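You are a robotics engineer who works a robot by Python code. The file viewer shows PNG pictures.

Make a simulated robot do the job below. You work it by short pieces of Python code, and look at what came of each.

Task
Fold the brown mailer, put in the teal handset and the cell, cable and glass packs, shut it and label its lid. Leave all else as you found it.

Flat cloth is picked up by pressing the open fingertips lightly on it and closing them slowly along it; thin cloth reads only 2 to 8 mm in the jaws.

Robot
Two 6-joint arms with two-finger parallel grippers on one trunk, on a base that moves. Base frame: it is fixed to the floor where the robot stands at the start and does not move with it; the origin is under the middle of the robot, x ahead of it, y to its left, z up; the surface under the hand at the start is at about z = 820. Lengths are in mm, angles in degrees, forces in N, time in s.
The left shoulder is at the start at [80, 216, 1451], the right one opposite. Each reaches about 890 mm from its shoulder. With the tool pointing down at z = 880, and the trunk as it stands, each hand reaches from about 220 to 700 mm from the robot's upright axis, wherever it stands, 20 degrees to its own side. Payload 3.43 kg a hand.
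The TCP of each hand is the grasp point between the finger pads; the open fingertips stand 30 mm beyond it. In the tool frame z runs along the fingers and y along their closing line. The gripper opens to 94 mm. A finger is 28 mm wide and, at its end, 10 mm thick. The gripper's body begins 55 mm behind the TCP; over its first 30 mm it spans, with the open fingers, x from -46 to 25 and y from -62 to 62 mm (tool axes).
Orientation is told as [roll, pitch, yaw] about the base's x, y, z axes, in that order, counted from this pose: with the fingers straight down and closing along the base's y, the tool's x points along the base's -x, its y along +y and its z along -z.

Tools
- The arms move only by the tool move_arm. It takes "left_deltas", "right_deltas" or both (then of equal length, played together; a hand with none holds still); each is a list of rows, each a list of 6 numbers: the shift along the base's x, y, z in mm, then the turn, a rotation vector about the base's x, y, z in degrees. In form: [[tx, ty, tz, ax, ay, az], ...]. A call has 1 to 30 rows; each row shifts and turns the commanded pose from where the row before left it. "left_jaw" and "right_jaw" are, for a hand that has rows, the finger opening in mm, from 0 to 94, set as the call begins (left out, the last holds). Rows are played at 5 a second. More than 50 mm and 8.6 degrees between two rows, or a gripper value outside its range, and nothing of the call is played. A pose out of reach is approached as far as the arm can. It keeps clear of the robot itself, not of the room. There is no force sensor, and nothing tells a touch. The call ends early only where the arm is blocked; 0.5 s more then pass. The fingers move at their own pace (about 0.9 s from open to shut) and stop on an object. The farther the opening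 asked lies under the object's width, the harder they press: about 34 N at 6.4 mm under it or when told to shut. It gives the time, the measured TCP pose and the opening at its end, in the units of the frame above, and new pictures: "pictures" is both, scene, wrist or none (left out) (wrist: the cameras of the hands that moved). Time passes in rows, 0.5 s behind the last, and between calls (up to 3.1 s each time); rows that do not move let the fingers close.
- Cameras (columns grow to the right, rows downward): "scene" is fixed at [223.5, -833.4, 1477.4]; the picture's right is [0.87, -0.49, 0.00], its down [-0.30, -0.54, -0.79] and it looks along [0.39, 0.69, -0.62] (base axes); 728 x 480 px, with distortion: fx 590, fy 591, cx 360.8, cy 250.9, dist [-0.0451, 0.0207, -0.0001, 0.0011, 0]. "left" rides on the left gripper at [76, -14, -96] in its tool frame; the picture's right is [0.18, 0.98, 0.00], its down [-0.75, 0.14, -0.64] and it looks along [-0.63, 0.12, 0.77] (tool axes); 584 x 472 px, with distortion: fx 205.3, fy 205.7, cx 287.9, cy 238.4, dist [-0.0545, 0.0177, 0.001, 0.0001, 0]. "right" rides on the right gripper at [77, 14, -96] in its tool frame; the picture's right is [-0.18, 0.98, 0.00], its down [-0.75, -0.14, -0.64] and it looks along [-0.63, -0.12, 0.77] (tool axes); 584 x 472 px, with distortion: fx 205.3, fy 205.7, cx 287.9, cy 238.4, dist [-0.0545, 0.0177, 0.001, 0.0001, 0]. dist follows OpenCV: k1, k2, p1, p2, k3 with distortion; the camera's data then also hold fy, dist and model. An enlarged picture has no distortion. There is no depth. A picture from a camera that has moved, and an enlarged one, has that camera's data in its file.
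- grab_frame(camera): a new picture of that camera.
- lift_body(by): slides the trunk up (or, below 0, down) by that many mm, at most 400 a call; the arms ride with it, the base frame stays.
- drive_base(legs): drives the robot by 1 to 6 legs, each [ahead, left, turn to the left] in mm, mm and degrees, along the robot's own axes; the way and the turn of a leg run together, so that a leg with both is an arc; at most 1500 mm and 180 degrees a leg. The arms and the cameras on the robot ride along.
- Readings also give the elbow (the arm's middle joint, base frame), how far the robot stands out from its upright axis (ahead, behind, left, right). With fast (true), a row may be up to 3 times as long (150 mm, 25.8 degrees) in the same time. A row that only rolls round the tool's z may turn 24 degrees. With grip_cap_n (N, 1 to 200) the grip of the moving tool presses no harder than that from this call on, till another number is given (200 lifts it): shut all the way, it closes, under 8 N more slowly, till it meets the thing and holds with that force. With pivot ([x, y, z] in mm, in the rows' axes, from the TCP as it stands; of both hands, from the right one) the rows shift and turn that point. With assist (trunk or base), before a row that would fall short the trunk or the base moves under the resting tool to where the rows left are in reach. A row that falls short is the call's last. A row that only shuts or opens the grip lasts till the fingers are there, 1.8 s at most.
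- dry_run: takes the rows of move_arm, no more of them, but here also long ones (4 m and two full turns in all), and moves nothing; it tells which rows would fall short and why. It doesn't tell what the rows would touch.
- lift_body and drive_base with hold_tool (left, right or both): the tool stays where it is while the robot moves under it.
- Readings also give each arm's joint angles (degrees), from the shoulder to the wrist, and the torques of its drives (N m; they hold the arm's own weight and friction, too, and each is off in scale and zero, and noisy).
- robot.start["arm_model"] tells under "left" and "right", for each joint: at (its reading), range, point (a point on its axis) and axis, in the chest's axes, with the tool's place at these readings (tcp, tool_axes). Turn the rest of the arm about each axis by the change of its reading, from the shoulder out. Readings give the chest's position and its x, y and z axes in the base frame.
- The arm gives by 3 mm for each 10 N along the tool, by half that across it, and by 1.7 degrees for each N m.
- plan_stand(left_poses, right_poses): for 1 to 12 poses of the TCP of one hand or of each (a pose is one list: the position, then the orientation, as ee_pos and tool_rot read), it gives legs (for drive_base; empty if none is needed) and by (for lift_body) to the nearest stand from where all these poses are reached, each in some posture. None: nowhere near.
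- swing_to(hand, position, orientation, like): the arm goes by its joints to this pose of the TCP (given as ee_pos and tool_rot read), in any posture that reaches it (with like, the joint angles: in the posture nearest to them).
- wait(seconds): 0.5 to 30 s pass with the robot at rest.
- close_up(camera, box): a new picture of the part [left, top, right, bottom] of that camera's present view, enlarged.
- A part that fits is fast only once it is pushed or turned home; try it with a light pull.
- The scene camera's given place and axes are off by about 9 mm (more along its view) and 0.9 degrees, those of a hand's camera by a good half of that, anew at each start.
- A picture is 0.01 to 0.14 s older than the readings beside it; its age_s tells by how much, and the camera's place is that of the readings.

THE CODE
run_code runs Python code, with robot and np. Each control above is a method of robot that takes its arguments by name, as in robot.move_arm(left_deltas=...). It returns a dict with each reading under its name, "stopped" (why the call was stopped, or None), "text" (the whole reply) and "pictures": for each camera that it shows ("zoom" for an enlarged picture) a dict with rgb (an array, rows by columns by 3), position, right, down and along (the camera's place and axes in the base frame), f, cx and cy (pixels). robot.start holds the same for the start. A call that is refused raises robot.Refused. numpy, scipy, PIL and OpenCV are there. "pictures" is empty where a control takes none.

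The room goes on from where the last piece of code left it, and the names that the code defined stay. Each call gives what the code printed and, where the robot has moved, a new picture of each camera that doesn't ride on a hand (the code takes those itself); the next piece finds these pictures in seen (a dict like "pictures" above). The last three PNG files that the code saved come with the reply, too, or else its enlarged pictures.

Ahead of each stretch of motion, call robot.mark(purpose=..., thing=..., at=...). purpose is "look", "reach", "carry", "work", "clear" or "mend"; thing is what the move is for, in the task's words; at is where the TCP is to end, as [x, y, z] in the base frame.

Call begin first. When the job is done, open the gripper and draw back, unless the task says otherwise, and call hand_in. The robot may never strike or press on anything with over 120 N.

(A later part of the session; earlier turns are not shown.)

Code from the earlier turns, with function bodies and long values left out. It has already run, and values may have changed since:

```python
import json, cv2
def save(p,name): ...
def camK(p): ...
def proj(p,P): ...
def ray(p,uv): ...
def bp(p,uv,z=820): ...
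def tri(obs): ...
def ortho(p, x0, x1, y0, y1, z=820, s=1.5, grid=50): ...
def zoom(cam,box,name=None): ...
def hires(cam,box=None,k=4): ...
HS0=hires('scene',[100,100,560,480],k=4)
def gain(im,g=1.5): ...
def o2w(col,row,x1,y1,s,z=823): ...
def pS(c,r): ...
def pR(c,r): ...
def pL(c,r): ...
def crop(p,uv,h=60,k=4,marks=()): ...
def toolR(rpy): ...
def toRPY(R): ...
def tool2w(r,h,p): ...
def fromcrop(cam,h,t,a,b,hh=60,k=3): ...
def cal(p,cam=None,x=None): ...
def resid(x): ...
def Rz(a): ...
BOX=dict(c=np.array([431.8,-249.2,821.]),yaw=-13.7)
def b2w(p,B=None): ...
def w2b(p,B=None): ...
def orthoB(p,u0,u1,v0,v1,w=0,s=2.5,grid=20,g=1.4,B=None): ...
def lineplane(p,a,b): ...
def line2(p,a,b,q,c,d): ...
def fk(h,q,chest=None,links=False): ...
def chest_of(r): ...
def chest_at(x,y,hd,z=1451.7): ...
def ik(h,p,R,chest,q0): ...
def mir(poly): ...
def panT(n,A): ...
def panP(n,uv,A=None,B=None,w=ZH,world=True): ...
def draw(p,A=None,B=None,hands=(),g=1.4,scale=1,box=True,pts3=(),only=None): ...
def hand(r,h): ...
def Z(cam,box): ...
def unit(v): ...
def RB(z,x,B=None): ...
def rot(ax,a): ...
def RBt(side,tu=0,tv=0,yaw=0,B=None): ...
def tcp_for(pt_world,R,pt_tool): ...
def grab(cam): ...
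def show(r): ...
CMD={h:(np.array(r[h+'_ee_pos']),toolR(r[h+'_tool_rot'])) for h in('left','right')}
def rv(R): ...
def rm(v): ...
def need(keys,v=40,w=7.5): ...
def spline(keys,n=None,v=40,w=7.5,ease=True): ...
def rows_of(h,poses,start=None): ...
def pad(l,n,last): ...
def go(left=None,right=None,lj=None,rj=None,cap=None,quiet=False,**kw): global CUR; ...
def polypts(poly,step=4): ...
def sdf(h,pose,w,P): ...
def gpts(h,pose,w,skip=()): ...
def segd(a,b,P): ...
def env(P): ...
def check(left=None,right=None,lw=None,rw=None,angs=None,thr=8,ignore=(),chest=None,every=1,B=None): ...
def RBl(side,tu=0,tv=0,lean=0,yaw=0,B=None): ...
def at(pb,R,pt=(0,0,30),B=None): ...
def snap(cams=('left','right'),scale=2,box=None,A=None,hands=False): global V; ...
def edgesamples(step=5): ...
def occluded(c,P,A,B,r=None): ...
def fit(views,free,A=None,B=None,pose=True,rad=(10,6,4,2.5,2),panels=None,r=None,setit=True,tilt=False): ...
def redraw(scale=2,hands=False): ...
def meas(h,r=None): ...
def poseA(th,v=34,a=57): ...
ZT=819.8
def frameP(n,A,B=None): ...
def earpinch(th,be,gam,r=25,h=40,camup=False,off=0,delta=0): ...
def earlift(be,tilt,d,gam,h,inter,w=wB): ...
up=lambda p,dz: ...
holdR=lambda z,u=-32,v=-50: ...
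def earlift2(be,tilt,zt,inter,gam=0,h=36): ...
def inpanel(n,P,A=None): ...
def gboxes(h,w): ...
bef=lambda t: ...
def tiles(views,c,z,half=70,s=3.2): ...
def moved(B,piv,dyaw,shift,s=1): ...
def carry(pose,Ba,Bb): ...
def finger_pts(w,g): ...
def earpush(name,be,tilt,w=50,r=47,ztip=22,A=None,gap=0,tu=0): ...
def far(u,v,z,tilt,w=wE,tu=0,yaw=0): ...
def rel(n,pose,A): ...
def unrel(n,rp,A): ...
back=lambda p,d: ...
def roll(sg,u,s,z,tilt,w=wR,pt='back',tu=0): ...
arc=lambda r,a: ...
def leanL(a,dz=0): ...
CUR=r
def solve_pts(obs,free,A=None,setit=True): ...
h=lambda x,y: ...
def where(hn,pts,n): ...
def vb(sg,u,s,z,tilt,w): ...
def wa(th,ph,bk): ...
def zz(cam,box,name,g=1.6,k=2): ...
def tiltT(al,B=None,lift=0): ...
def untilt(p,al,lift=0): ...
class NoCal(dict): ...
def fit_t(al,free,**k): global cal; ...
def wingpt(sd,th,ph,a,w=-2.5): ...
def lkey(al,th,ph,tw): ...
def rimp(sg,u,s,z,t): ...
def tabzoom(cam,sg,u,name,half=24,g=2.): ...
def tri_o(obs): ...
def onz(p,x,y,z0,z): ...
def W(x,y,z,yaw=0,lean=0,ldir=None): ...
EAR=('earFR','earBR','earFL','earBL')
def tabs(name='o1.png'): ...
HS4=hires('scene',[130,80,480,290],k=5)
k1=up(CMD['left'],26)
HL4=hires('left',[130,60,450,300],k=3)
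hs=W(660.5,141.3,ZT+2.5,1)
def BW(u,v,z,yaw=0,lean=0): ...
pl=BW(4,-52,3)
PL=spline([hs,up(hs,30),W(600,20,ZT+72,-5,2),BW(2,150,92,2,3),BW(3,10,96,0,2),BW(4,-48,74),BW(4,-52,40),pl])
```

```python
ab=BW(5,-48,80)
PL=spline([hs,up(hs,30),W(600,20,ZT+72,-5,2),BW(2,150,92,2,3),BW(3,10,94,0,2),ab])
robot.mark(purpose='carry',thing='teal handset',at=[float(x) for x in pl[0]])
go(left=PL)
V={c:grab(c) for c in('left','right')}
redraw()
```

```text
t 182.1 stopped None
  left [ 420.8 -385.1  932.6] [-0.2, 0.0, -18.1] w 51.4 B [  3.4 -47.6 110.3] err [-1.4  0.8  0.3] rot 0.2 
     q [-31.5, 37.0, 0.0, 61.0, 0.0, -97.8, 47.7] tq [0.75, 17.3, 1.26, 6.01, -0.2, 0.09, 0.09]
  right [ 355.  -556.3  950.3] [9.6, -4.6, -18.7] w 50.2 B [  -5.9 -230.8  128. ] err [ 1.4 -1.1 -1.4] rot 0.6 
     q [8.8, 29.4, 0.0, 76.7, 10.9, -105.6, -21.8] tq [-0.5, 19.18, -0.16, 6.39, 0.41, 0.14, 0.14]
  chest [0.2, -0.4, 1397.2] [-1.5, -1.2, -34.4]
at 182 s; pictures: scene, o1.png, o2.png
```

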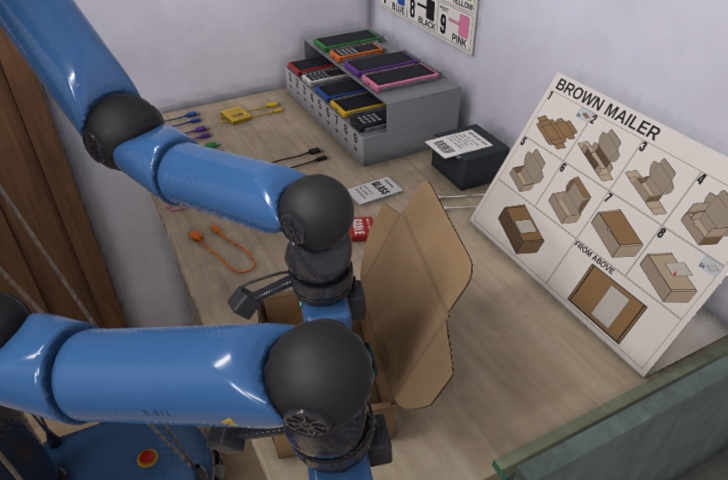

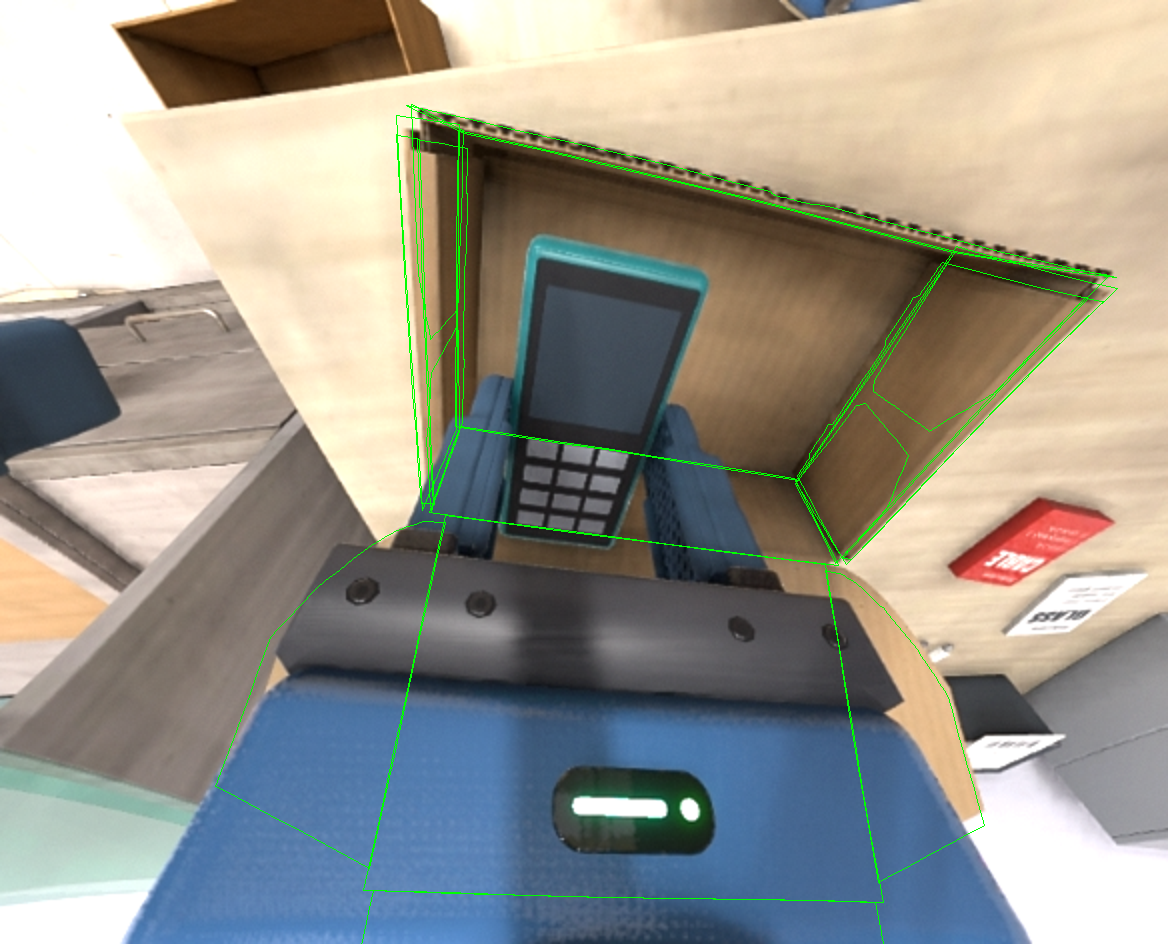

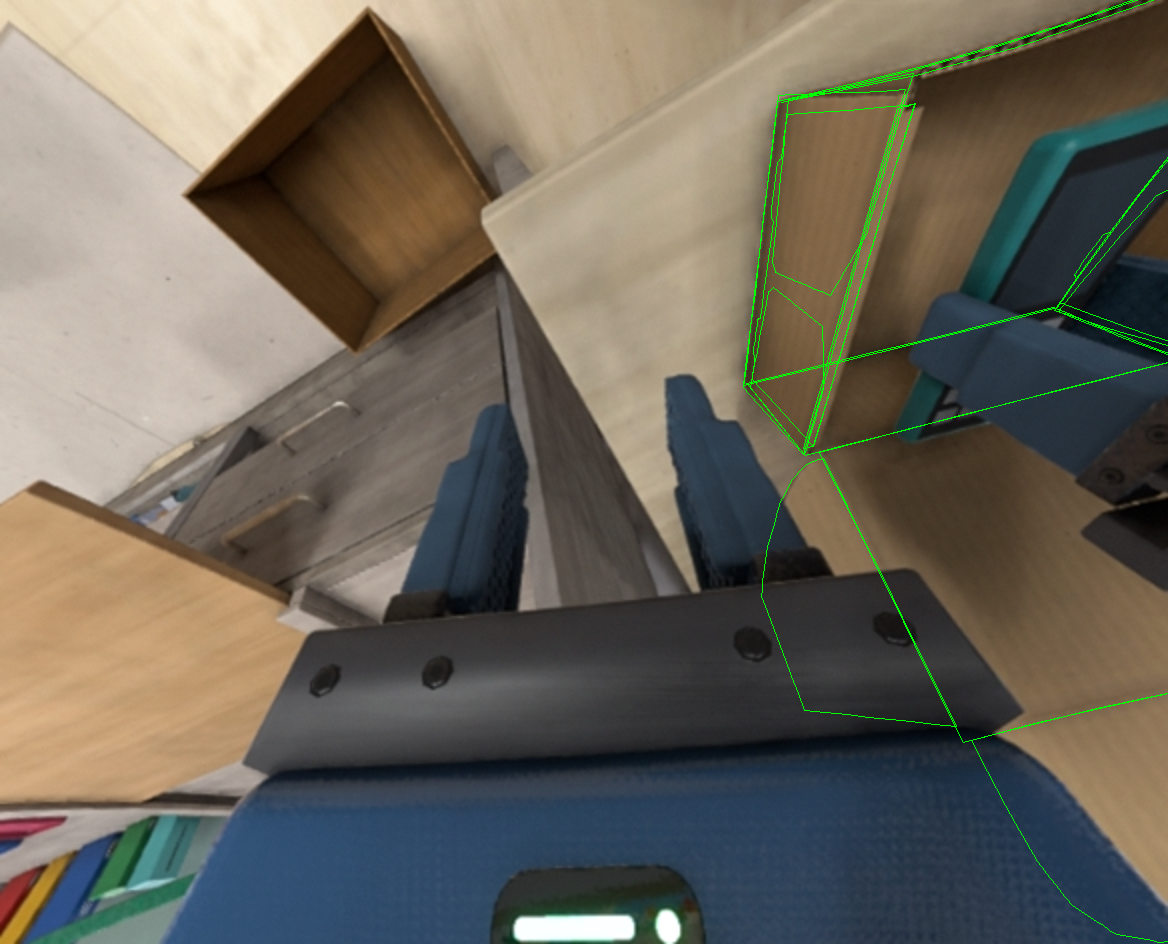

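```python
pl=BW(6.5,-50.5,2)
robot.mark(purpose='carry',thing='teal handset',at=[float(x) for x in pl[0]])
go(left=spline([CMD['left'],pl],4))
assert abs(meas('left')[0][2]-pl[0][2])<3.5
ex=BW(3,-10,90,0,2)
robot.mark(purpose='clear',thing='teal handset',at=[float(x) for x in ex[0]])
go(left=[pl,pl]+spline([pl,BW(6,-50,35),BW(5,-44,72,0,1),ex],4),lj=60,quiet=True)
save(cv2.resize(gain(grab('left')['rgb'],1.2),None,fx=2,fy=2),'o1.png')
HS5=hires('scene',[195,85,300,145],k=6);save(gain(ortho(cal(HS5),520,720,420,620,z=832,s=4,grid=20),1.5),'o3.png')
ce=W(606,504.5,ZT+4,6)
PL=spline([ex,BW(2,150,90,3,3),W(540,60,ZT+75,-5,2),W(590,380,ZT+62,4),up(ce,38)],v=46)
check(left=PL,lw=90,thr=10,ignore=EAR,every=3)
```

```text
t 183.1 stopped None
  left [ 423.1 -388.   855.5] [0.0, 0.1, -18.1] w 51.5 B [  6.5 -49.7  33.2] err [0.3 0.8 1.2] rot 0.1 
     q [-31.5, 40.6, 0.0, 40.4, 0.1, -81.1, 47.6] tq [0.57, 16.43, 1.23, 4.49, -0.33, 0.1, 0.06]
  right [ 355.  -556.5  950.3] [9.6, -4.6, -18.7] w 50.2 B [  -5.8 -231.   128. ] err [ 1.4 -1.3 -1.4] rot 0.6 
     q [8.8, 29.4, 0.0, 76.7, 10.9, -105.6, -21.8] tq [-0.25, 18.46, -0.19, 6.46, 0.36, 0.21, 0.12]
  chest [0.1, -0.7, 1397.3] [-1.5, -1.2, -34.4]
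 0 |L J[ -27   27   79    0 -104   43] |R J[   9   29   77   12 -106  -22]
 3 |L J[ -14   14   99    0 -110   33] |R J[   9   29   77   12 -106  -22]
 6 |L J[   2    5  110    0 -113   22] |R J[   9   29   77   12 -106  -22]
 9 |L J[  22    1  112    0 -112    7] |R J[   9   29   77   12 -106  -22]
12 |L J[  43    4  108    0 -111  -10] |R J[   9   29   77   12 -106  -22]
15 |L J[  59   13   95    0 -108  -23] |R J[   9   29   77   12 -106  -22]
18 |L J[  71   27   73    0 -100  -32] |R J[   9   29   77   12 -106  -22]
20 |L J[ 76  36  56   0 -92 -36] |R J[   9   29   77   12 -106  -22]
at 185 s; pictures: scene, o1.png, o3.png
```

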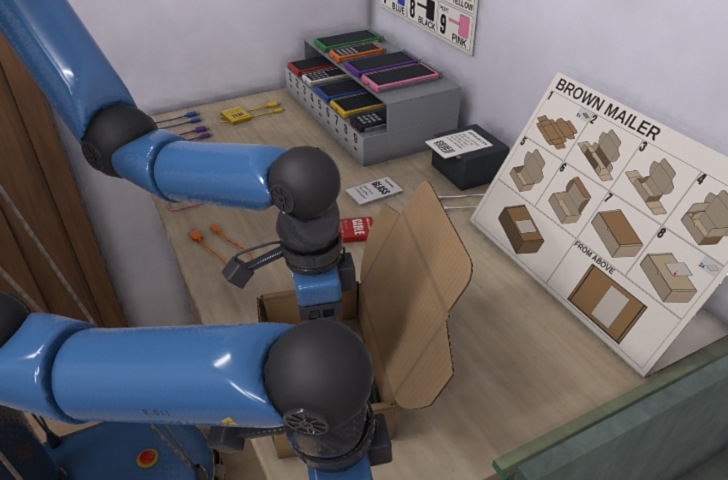

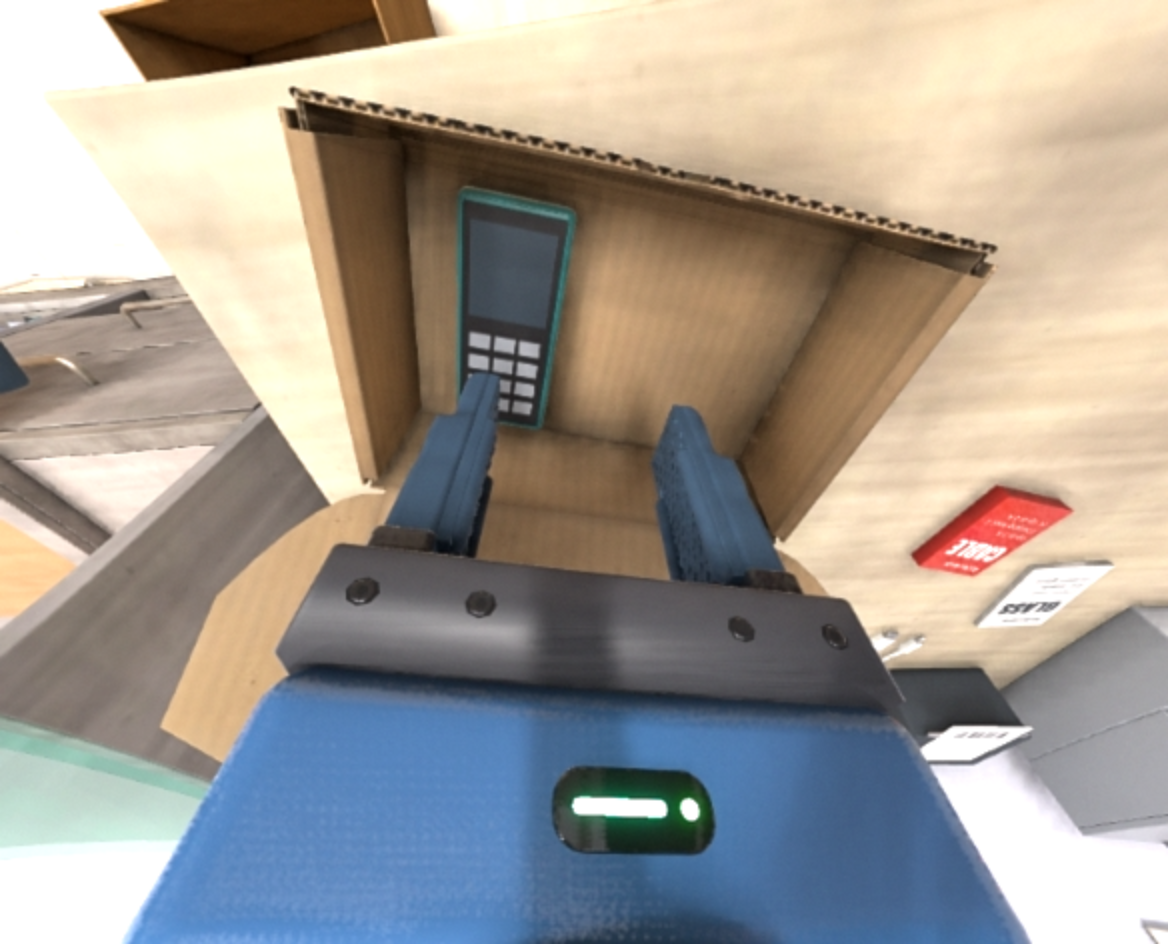

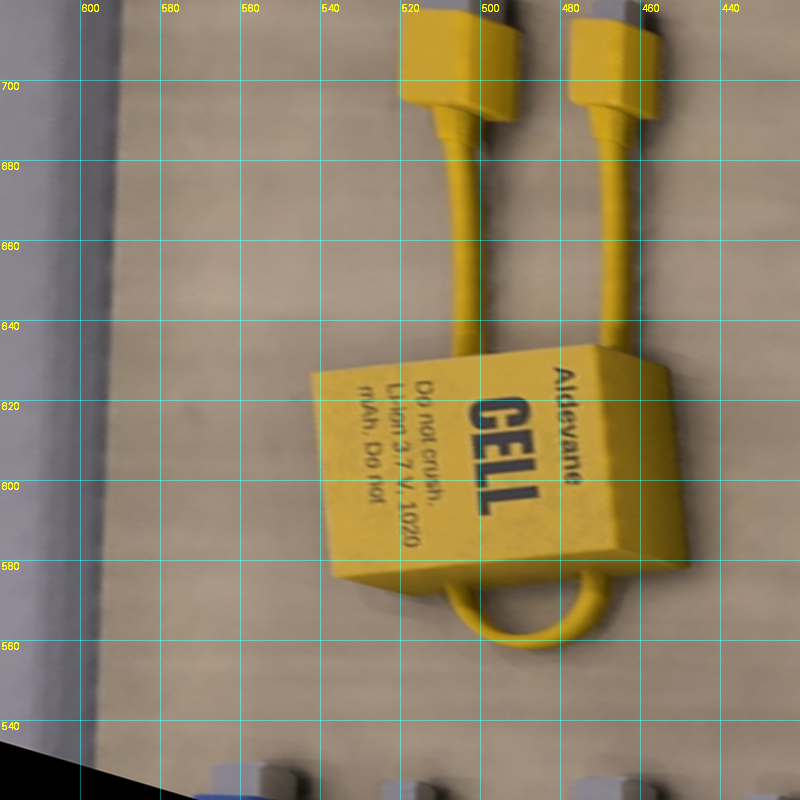

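```python
PL=spline([ex,BW(2,150,88,3,4),W(545,60,ZT+72,-5,4),W(592,380,ZT+60,4,1),up(ce,38)],v=46)
robot.mark(purpose='reach',thing='cell pack',at=[float(x) for x in ce[0]])
go(left=PL,lj=92)
HL5=hires('left',[150,60,450,300],k=3)
save(ortho(cal(HL5),530,730,410,610,z=833,s=4,grid=20),'o1.png')
save(cv2.resize(gain(grab('left')['rgb'],1.2),None,fx=2,fy=2),'o2.png')
```

```text
t 189.9 stopped None
  left [602.7 504.4 891.6] [-0.3, 0.2, 5.7] w 92.3 B [-100.1  854.4   69.3] err [-3.3 -0.1 -0.2] rot 0.5 
     q [76.1, 35.3, 0.0, 56.7, 0.1, -92.4, -36.1] tq [-0.22, 16.5, 1.32, 5.66, -0.39, 0.12, 0.17]
  right [ 355.  -556.3  950.3] [9.6, -4.6, -18.7] w 50.2 B [  -5.9 -230.8  128. ] err [ 1.4 -1.1 -1.4] rot 0.6 
     q [8.8, 29.4, 0.0, 76.7, 10.9, -105.6, -21.8] tq [-0.55, 18.59, -0.22, 6.43, 0.35, 0.09, 0.16]
  chest [0.2, -0.3, 1397.2] [-1.5, -1.2, -34.4]
at 190 s; pictures: scene, o1.png, o2.png
```

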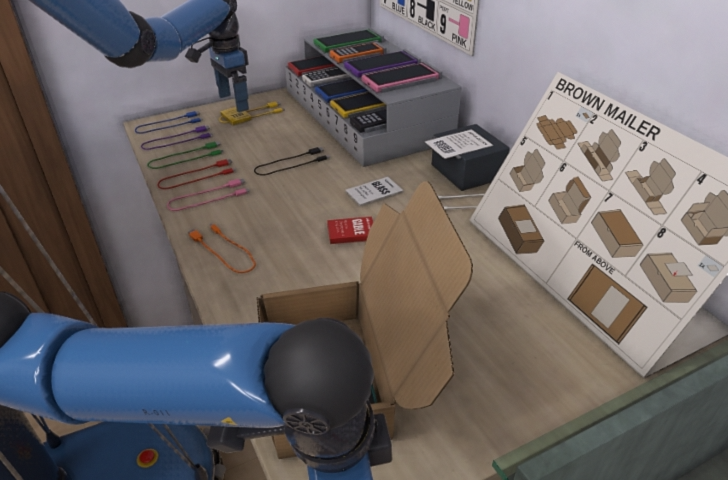

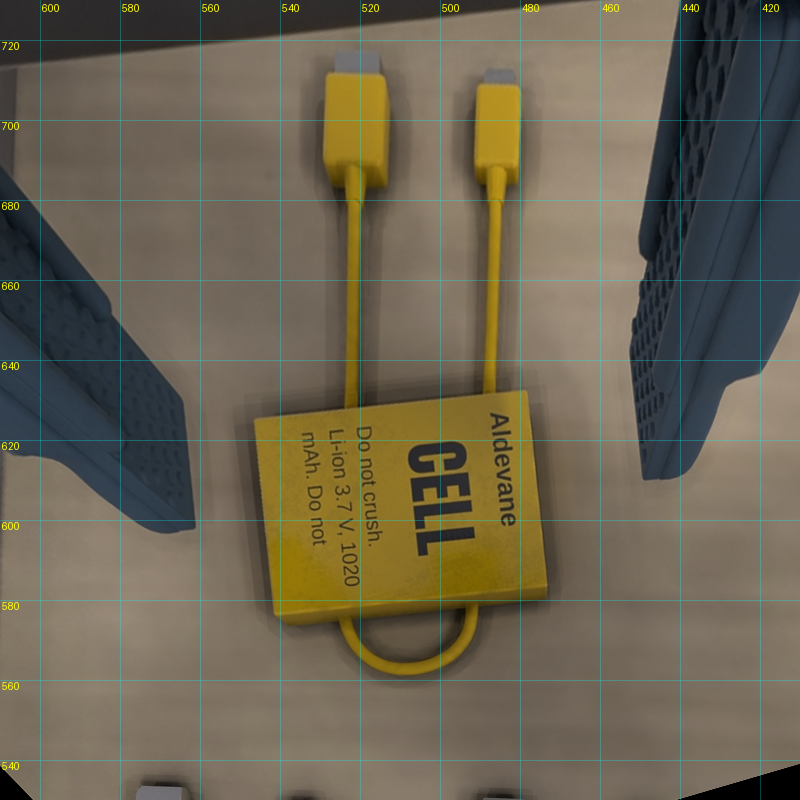

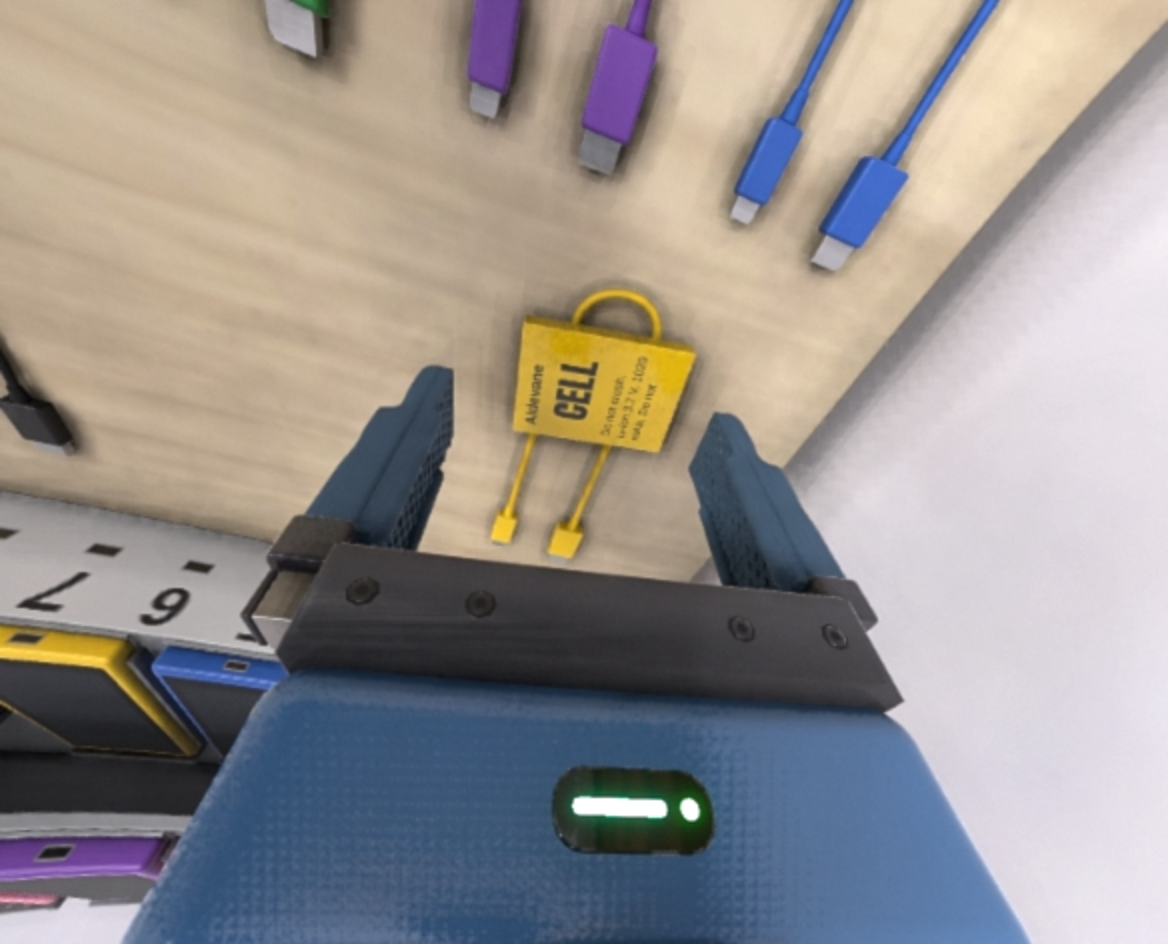

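```python
ce=W(606.5,509.5,ZT+3.5,5.3)
robot.mark(purpose='reach',thing='cell pack',at=[float(x) for x in ce[0]])
go(left=spline([CMD['left'],W(606.5,509.5,ZT+24,5.3),ce],3),quiet=True)
print(np.round(meas('left')[0]-ce[0],1))
assert abs(meas('left')[0][2]-ce[0][2])<3
go(left=[ce]*3,lj=0,cap=9)
p=grab('left');save(ortho(cal(hires('left',[170,100,420,300],k=3)),540,700,440,580,z=830,s=4,grid=20),'o1.png')
save(gain(Z('scene',[205,85,295,140])['rgb'],1.5),'o2.png')
```

```text
[-2.4 -0.4  0.4]
t 193.6 stopped None
  left [604.4 508.9 853.9] [-0.2, 0.2, 5.3] w 71.5 B [-99.8 859.2  31.6] err [-2.1 -0.6  0.6] rot 0.3 
     q [76.3, 38.0, 0.0, 44.9, 0.0, -83.2, -36.8] tq [0.18, 17.09, 1.26, 5.0, -0.24, 0.21, 0.15]
  right [ 354.9 -556.3  950.3] [9.6, -4.6, -18.7] w 50.2 B [  -6.  -230.8  128. ] err [ 1.3 -1.1 -1.4] rot 0.6 
     q [8.8, 29.4, 0.0, 76.7, 10.9, -105.6, -21.8] tq [-0.36, 18.49, -0.5, 6.42, 0.36, 0.08, 0.14]
  chest [-0.0, -0.4, 1397.2] [-1.5, -1.2, -34.4]
at 194 s; pictures: scene, o1.png, o2.png
```

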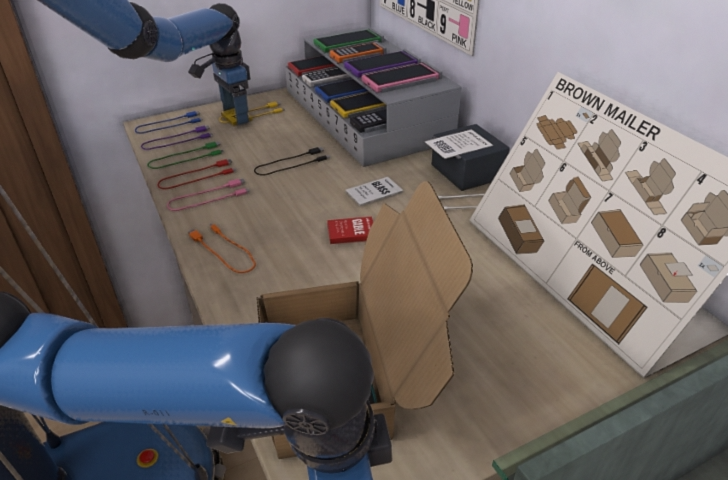

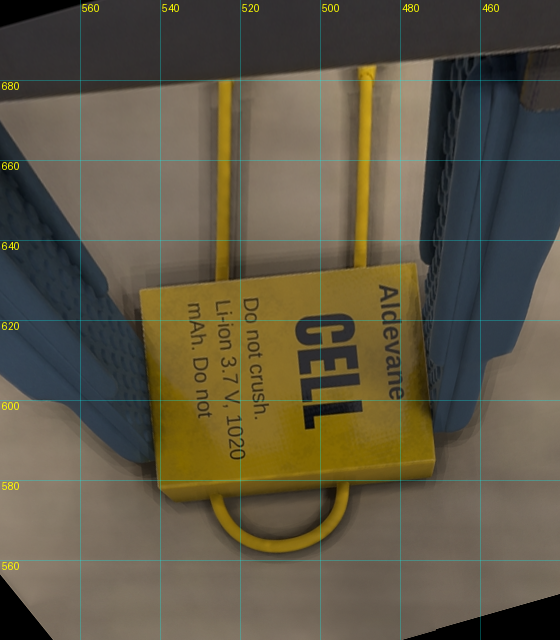

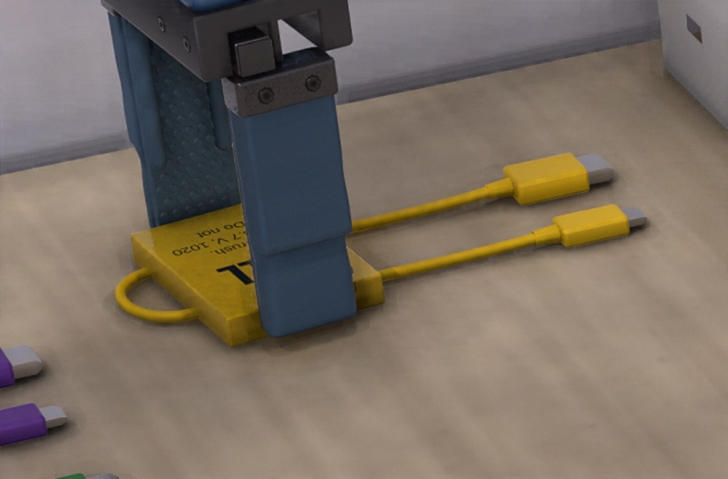

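```python
robot.mark(purpose='carry',thing='cell pack',at=[float(x) for x in BW(33,40,4.5)[0]])
go(left=[up(ce,7),up(ce,18),up(ce,25)])
save(gain(Z('scene',[205,80,295,140])['rgb'],1.5),'o2.png')
```

```text
t 194.6 stopped None
  left [604.2 510.7 878.5] [-0.2, 0.2, 5.3] w 71.5 B [-100.6  860.8   56.2] err [-2.3  1.2  0.2] rot 0.3 
     q [76.3, 36.7, 0.0, 51.8, 0.0, -88.7, -36.8] tq [0.13, 17.75, 1.28, 5.44, -0.31, 0.25, 0.13]
  right [ 355.  -556.2  950.4] [9.6, -4.6, -18.7] w 50.2 B [  -5.9 -230.7  128.1] err [ 1.4 -1.  -1.3] rot 0.6 
     q [8.8, 29.4, 0.0, 76.7, 10.9, -105.6, -21.8] tq [-0.5, 18.45, -0.16, 6.6, 0.34, 0.09, 0.13]
  chest [0.2, -0.3, 1397.2] [-1.5, -1.2, -34.4]
at 195 s; pictures: scene, o2.png
```

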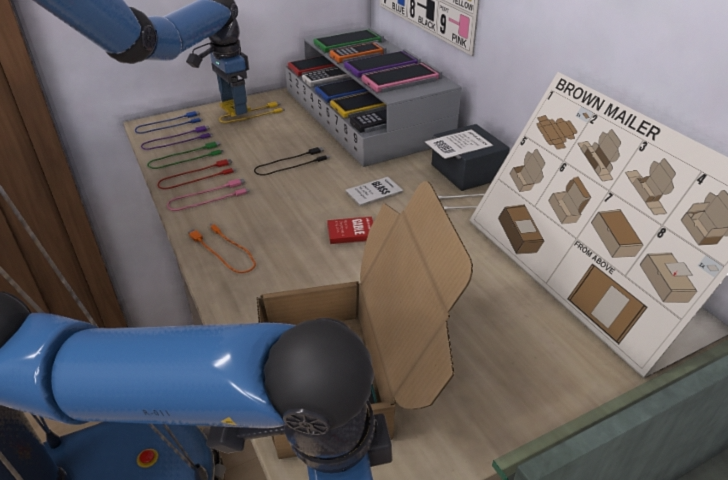

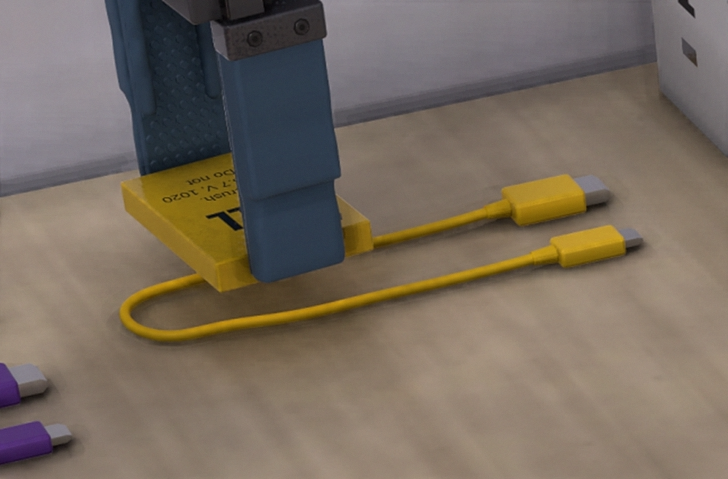

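```python
pl=BW(33.5,41,4.3)
ab=BW(28,46,80)
PL=spline([CMD['left'],W(598,440,ZT+62,4,1),W(550,60,ZT+78,-5,4),BW(12,160,92,3,3),BW(20,80,92,0,1.5),ab],v=46)
check(left=PL+[BW(33,41,40),pl],lw=72,thr=10,ignore=EAR,every=3)
robot.mark(purpose='carry',thing='cell pack',at=[float(x) for x in pl[0]])
go(left=PL)
V={c:grab(c) for c in('left',)}
redraw()
```

```text
0 |L J[ 75  32  62   0 -94 -35] |R J[   9   29   77   12 -106  -22]
 3 |L J[  64   17   90    0 -106  -28] |R J[   9   29   77   12 -106  -22]
 6 |L J[  49    7  105    1 -110  -15] |R J[   9   29   77   12 -106  -22]
 9 |L J[  29    2  112    0 -110    1] |R J[   9   29   77   12 -106  -22]
12 |L J[   9    4  111    0 -111   17] |R J[   9   29   77   12 -106  -22]
15 |L J[  -9   12  102    0 -111   29] |R J[   9   29   77   12 -106  -22]
18 |L J[ -21   26   81    0 -106   38] |R J[   9   29   77   12 -106  -22]
21 |L J[-23  30  60   0 -90  39] base:tip 5.0 lid:bk 7.0 table 6.8 |R J[   9   29   77   12 -106  -22]
t 199.3 stopped None
  left [ 471.1 -303.3  930.8] [-0.1, 0.3, -18.3] w 71.5 B [ 25.8  45.8 108.5] err [-2.1  0.4 -1.5] rot 0.4 
     q [-22.6, 28.2, 0.0, 75.9, 0.2, -104.2, 38.6] tq [-0.01, 15.28, 1.32, 5.36, -0.34, 0.07, 0.18]
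  right [ 354.9 -555.9  950.5] [9.6, -4.6, -18.7] w 50.2 B [  -6.1 -230.4  128.2] err [ 1.3 -0.7 -1.2] rot 0.6 
     q [8.8, 29.4, 0.0, 76.7, 10.9, -105.6, -21.8] tq [-0.12, 18.92, -0.47, 6.72, 0.34, 0.11, 0.16]
  chest [0.1, 0.1, 1397.2] [-1.5, -1.2, -34.4]
at 199 s; pictures: scene, o1.png
```

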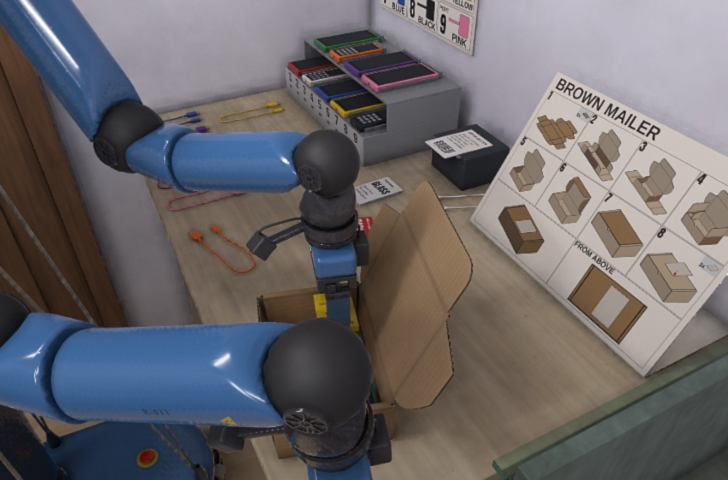

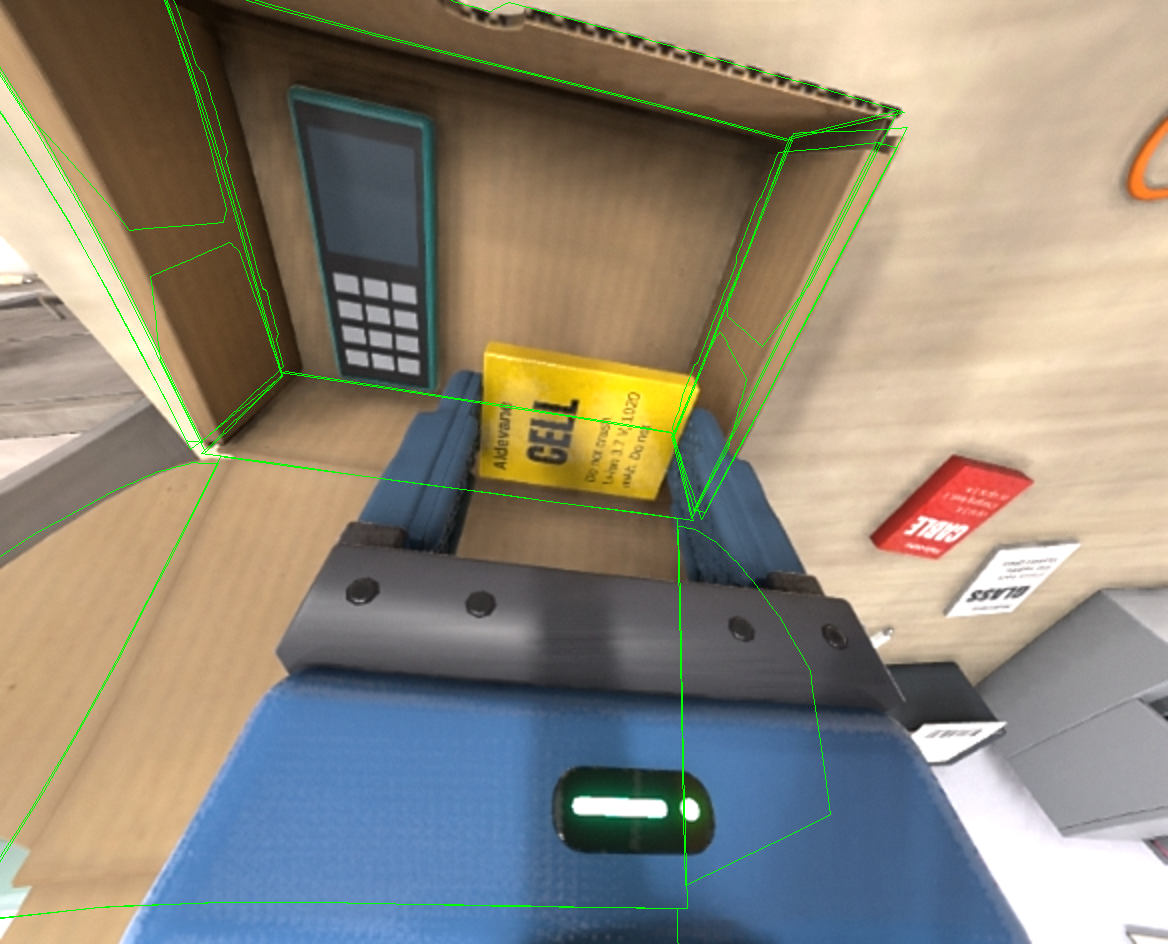

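```python
pl=BW(35,41,4.8)
robot.mark(purpose='carry',thing='cell pack',at=[float(x) for x in pl[0]])
go(left=spline([CMD['left'],BW(33,41.5,42),pl],4),quiet=True)
print(np.round(meas('left')[0]-pl[0],1))
assert abs(meas('left')[0][2]-pl[0][2])<3.5
ex=BW(22,56,88,0,2)
robot.mark(purpose='clear',thing='cell pack',at=[float(x) for x in ex[0]])
go(left=[pl,pl]+spline([pl,BW(33,41,35),BW(28,44,70,0,1),ex],4),lj=80,quiet=True)
save(cv2.resize(gain(grab('left')['rgb'],1.2),None,fx=2,fy=2),'o1.png')
HL6=hires('left',[380,150,584,340]);save(ortho(cal(HL6),540,820,-140,100,z=831,s=3,grid=20),'o2.png')
ca=W(629,-58,ZT+3,-111)
PL=spline([ex,BW(30,170,90,-30,3),BW(75,290,66,-75,1),up(ca,36)],w=8.2)
check(left=PL,lw=94,thr=15,ignore=EAR,every=2)
```

```text
[-1.4  0.8 -1.7]
 0 |L J[ -20   23   85    0 -107   32] |R J[   9   29   77   12 -106  -22]
 2 |L J[ -14   18   93    0 -109   10] |R J[   9   29   77   12 -106  -22]
 4 |L J[  -8   16   97    0 -110  -12] |R J[   9   29   77   12 -106  -22]
 6 |L J[  -2   16   96    0 -110  -33] |R J[   9   29   77   12 -106  -22]
 8 |L J[   3   17   93    0 -108  -54] |R J[   9   29   77   12 -106  -22]
10 |L J[   8   18   87    0 -105  -74] |R J[   9   29   77   12 -106  -22]
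12 |L J[  11   21   80    0 -101  -88] |R J[   9   29   77   12 -106  -22]
at 202 s; pictures: scene, o1.png, o2.png
```

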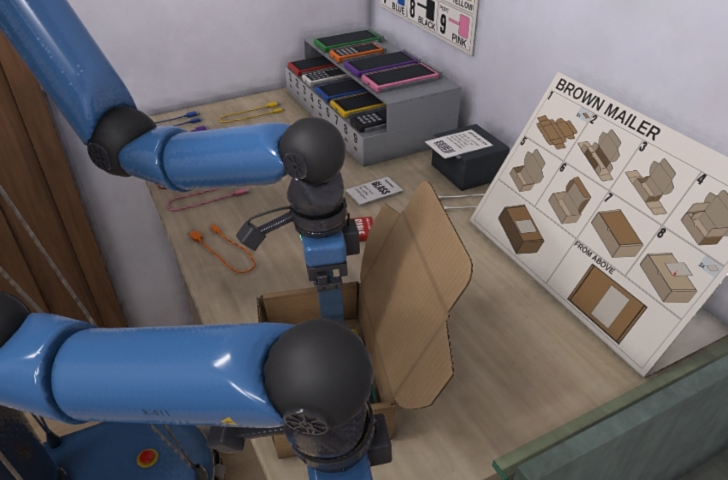

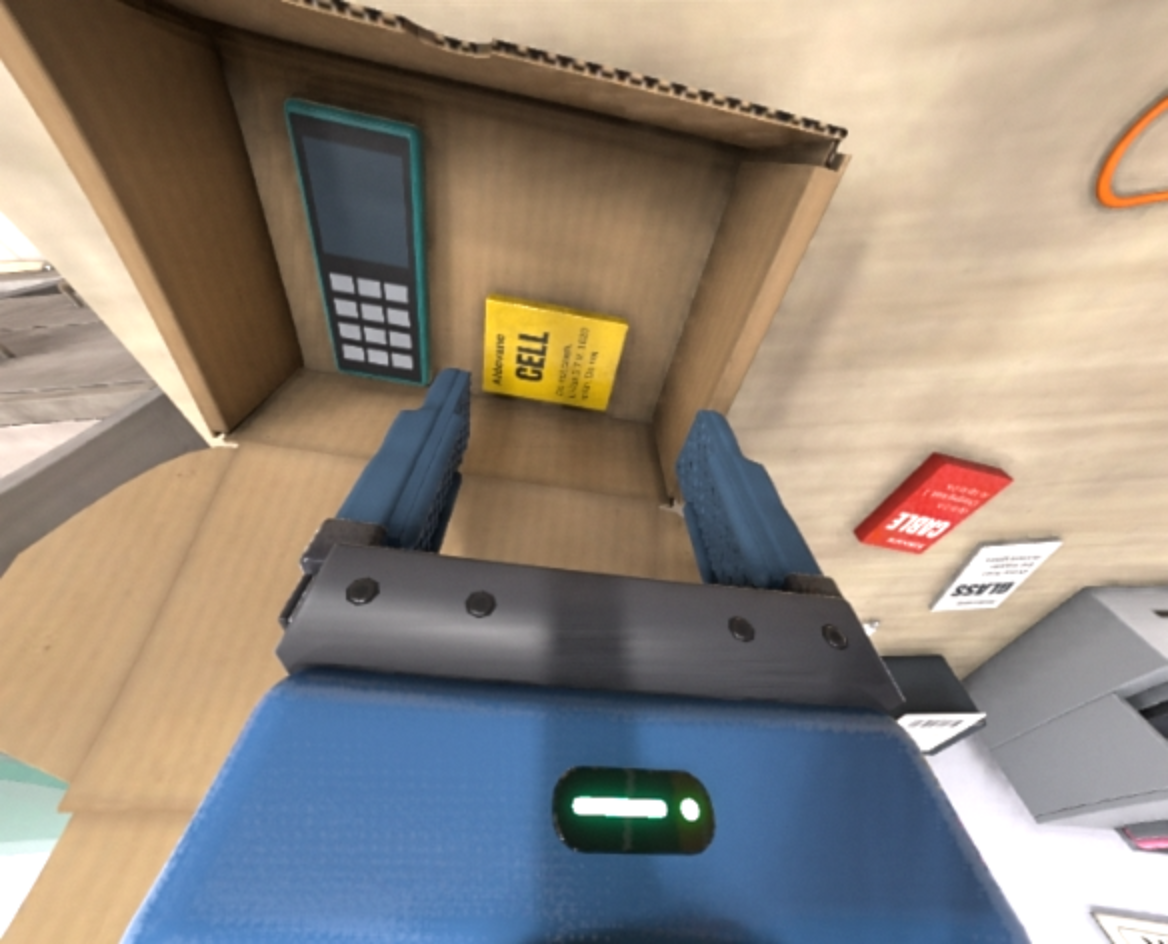

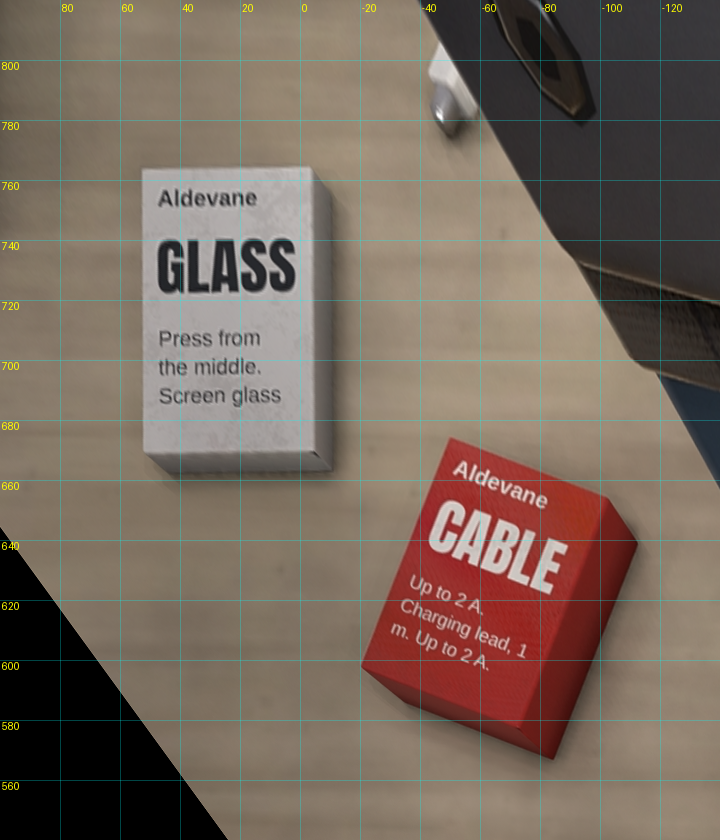

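```python
robot.mark(purpose='reach',thing='cable pack',at=[float(x) for x in ca[0]])
go(left=PL,lj=94)
HL7=hires('left',[130,60,450,300],k=3)
save(ortho(cal(HL7),540,740,-160,40,z=831,s=4,grid=20),'o1.png')
save(cv2.resize(gain(grab('left')['rgb'],1.2),None,fx=2,fy=2),'o2.png')
```

```text
t 205.5 stopped None
  left [627.8 -56.9 887.5] [-0.2, 0.4, -111.3] w 94.0 B [ 98.2 328.7  65.2] err [-1.2  1.1 -1.3] rot 0.5 
     q [10.8, 20.4, 0.0, 80.3, -0.4, -100.9, -88.0] tq [-0.22, 12.6, 1.29, 5.76, -0.41, 0.25, 0.17]
  right [ 354.9 -556.3  950.3] [9.6, -4.6, -18.7] w 50.2 B [  -6.  -230.8  128. ] err [ 1.3 -1.1 -1.4] rot 0.6 
     q [8.8, 29.4, 0.0, 76.7, 10.9, -105.6, -21.8] tq [-0.17, 18.95, -0.12, 6.41, 0.34, 0.11, 0.12]
  chest [0.1, -0.5, 1397.2] [-1.5, -1.2, -34.4]
at 205 s; pictures: scene, o1.png, o2.png
```

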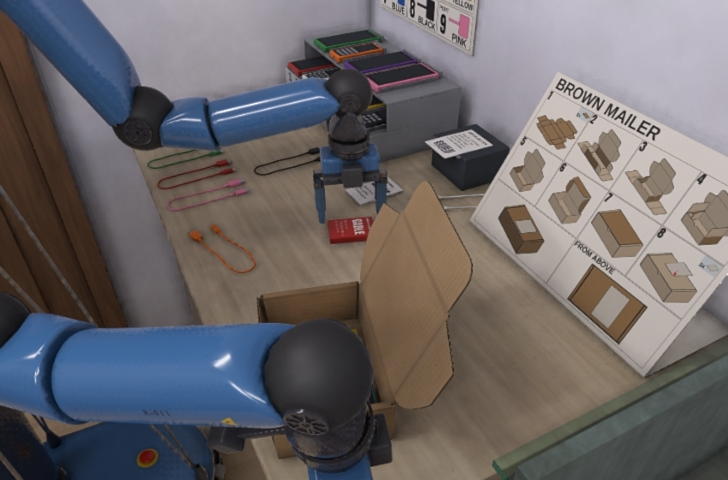

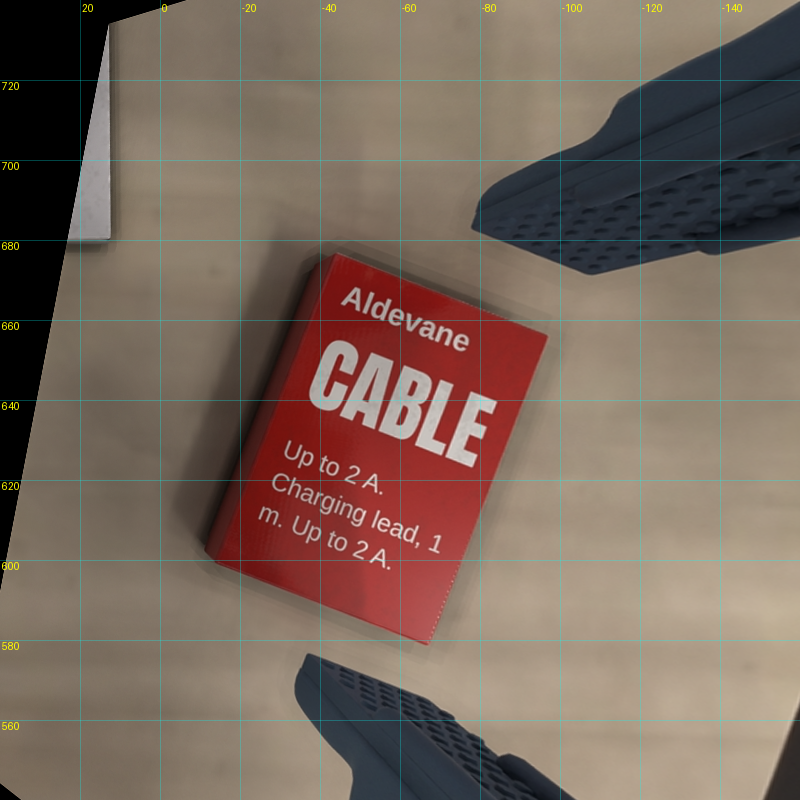

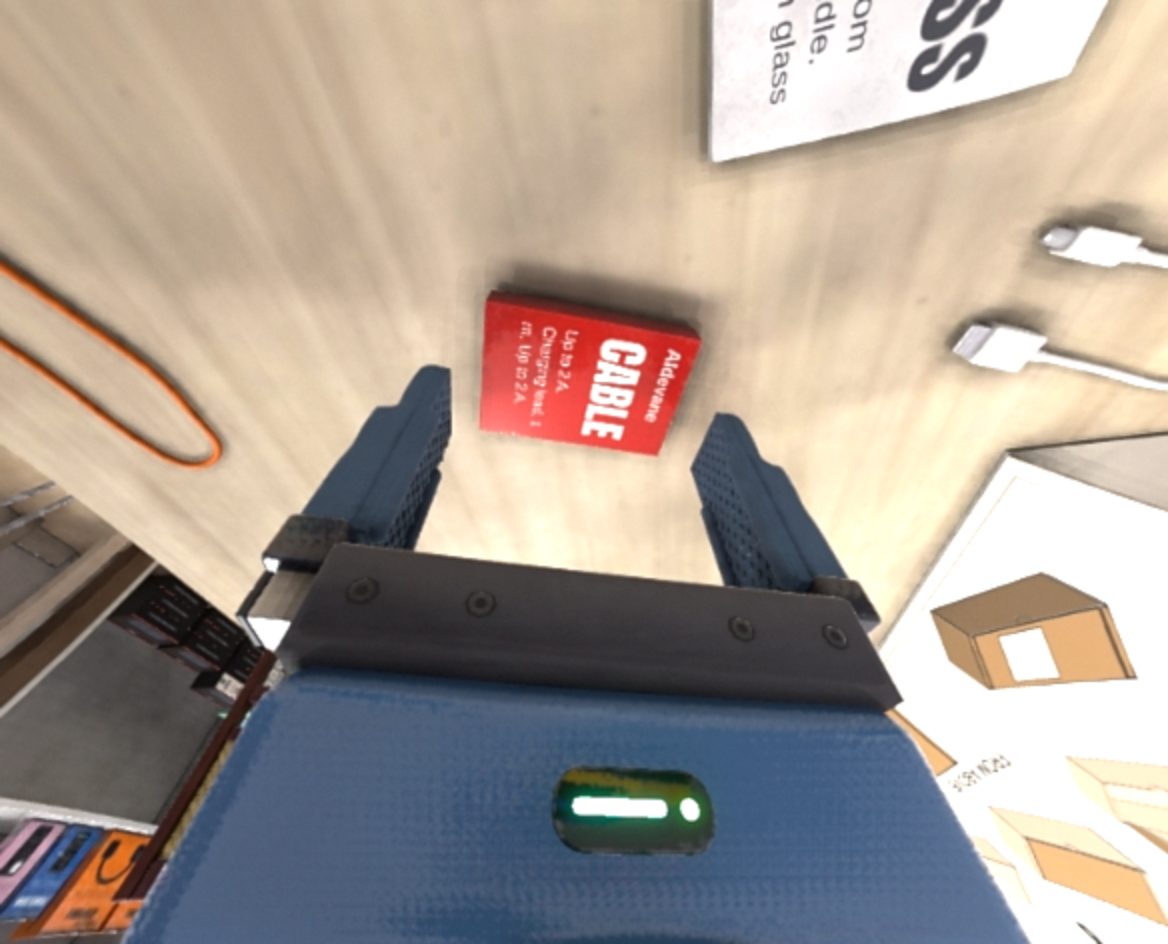

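```python
ca=W(629,-57,ZT+4,-111)
robot.mark(purpose='reach',thing='cable pack',at=[float(x) for x in ca[0]])
go(left=[up(ca,24),up(ca,9),ca],quiet=True)
print(np.round(meas('left')[0]-ca[0],1))
assert abs(meas('left')[0][2]-ca[0][2])<3
go(left=[ca]*2,lj=0,cap=12)
save(ortho(cal(hires('left',[150,100,430,300],k=3)),560,700,-130,10,z=831,s=4,grid=20),'o1.png')
HB=hires('scene',[465,60,728,385],k=5);save(gain(HB['rgb'],1.4),'o2.png')
pl=BW(-26,39,4)
ab=BW(-24,44,80)
PL=spline([ca,up(ca,22),BW(70,290,62,-76,1),BW(5,165,92,-30,3),BW(-18,75,92,-4,2),ab],w=8.2)
check(left=PL+[BW(-26,40,40),pl],lw=83,thr=10,ignore=EAR,every=2)
```

```text
[-2.1 -0.8  0.3]
t 208.1 stopped None
  left [627.  -57.9 854.3] [-0.1, 0.5, -111.3] w 82.7 B [ 97.8 327.5  32. ] err [-2.  -0.9  0.5] rot 0.6 
     q [10.7, 20.3, 0.0, 74.4, -0.4, -94.9, -87.8] tq [0.13, 13.2, 1.34, 4.97, -0.24, 0.29, 0.13]
  right [ 354.9 -556.3  950.4] [9.6, -4.6, -18.7] w 50.2 B [  -6.  -230.8  128.1] err [ 1.3 -1.1 -1.3] rot 0.6 
     q [8.8, 29.4, 0.0, 76.7, 10.9, -105.6, -21.8] tq [-0.37, 18.49, -0.26, 6.62, 0.34, 0.13, 0.14]
  chest [-0.0, -0.3, 1397.2] [-1.5, -1.2, -34.4]
 0 |L J[ 11  20  78   0 -99 -88] |R J[   9   29   77   12 -106  -22]
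 2 |L J[   6   17   90    0 -106  -67] |R J[   9   29   77   12 -106  -22]
 4 |L J[   1   15   96    0 -109  -46] |R J[   9   29   77   12 -106  -22]
 6 |L J[  -5   13  100    0 -111  -25] |R J[   9   29   77   12 -106  -22]
 8 |L J[ -12   13  101    0 -111   -3] |R J[   9   29   77   12 -106  -22]
10 |L J[ -18   16   98    0 -111   19] |R J[   9   29   77   12 -106  -22]
12 |L J[ -25   20   89    0 -109   40] |R J[   9   29   77   12 -106  -22]
14 |L J[ -27   21   80    0 -101   43] |R J[   9   29   77   12 -106  -22]
15 |L J[-27  21  73   0 -94  43] base:tip 4.8 table 6.5 |R J[   9   29   77   12 -106  -22]
at 208 s; pictures: scene, o1.png, o2.png
```

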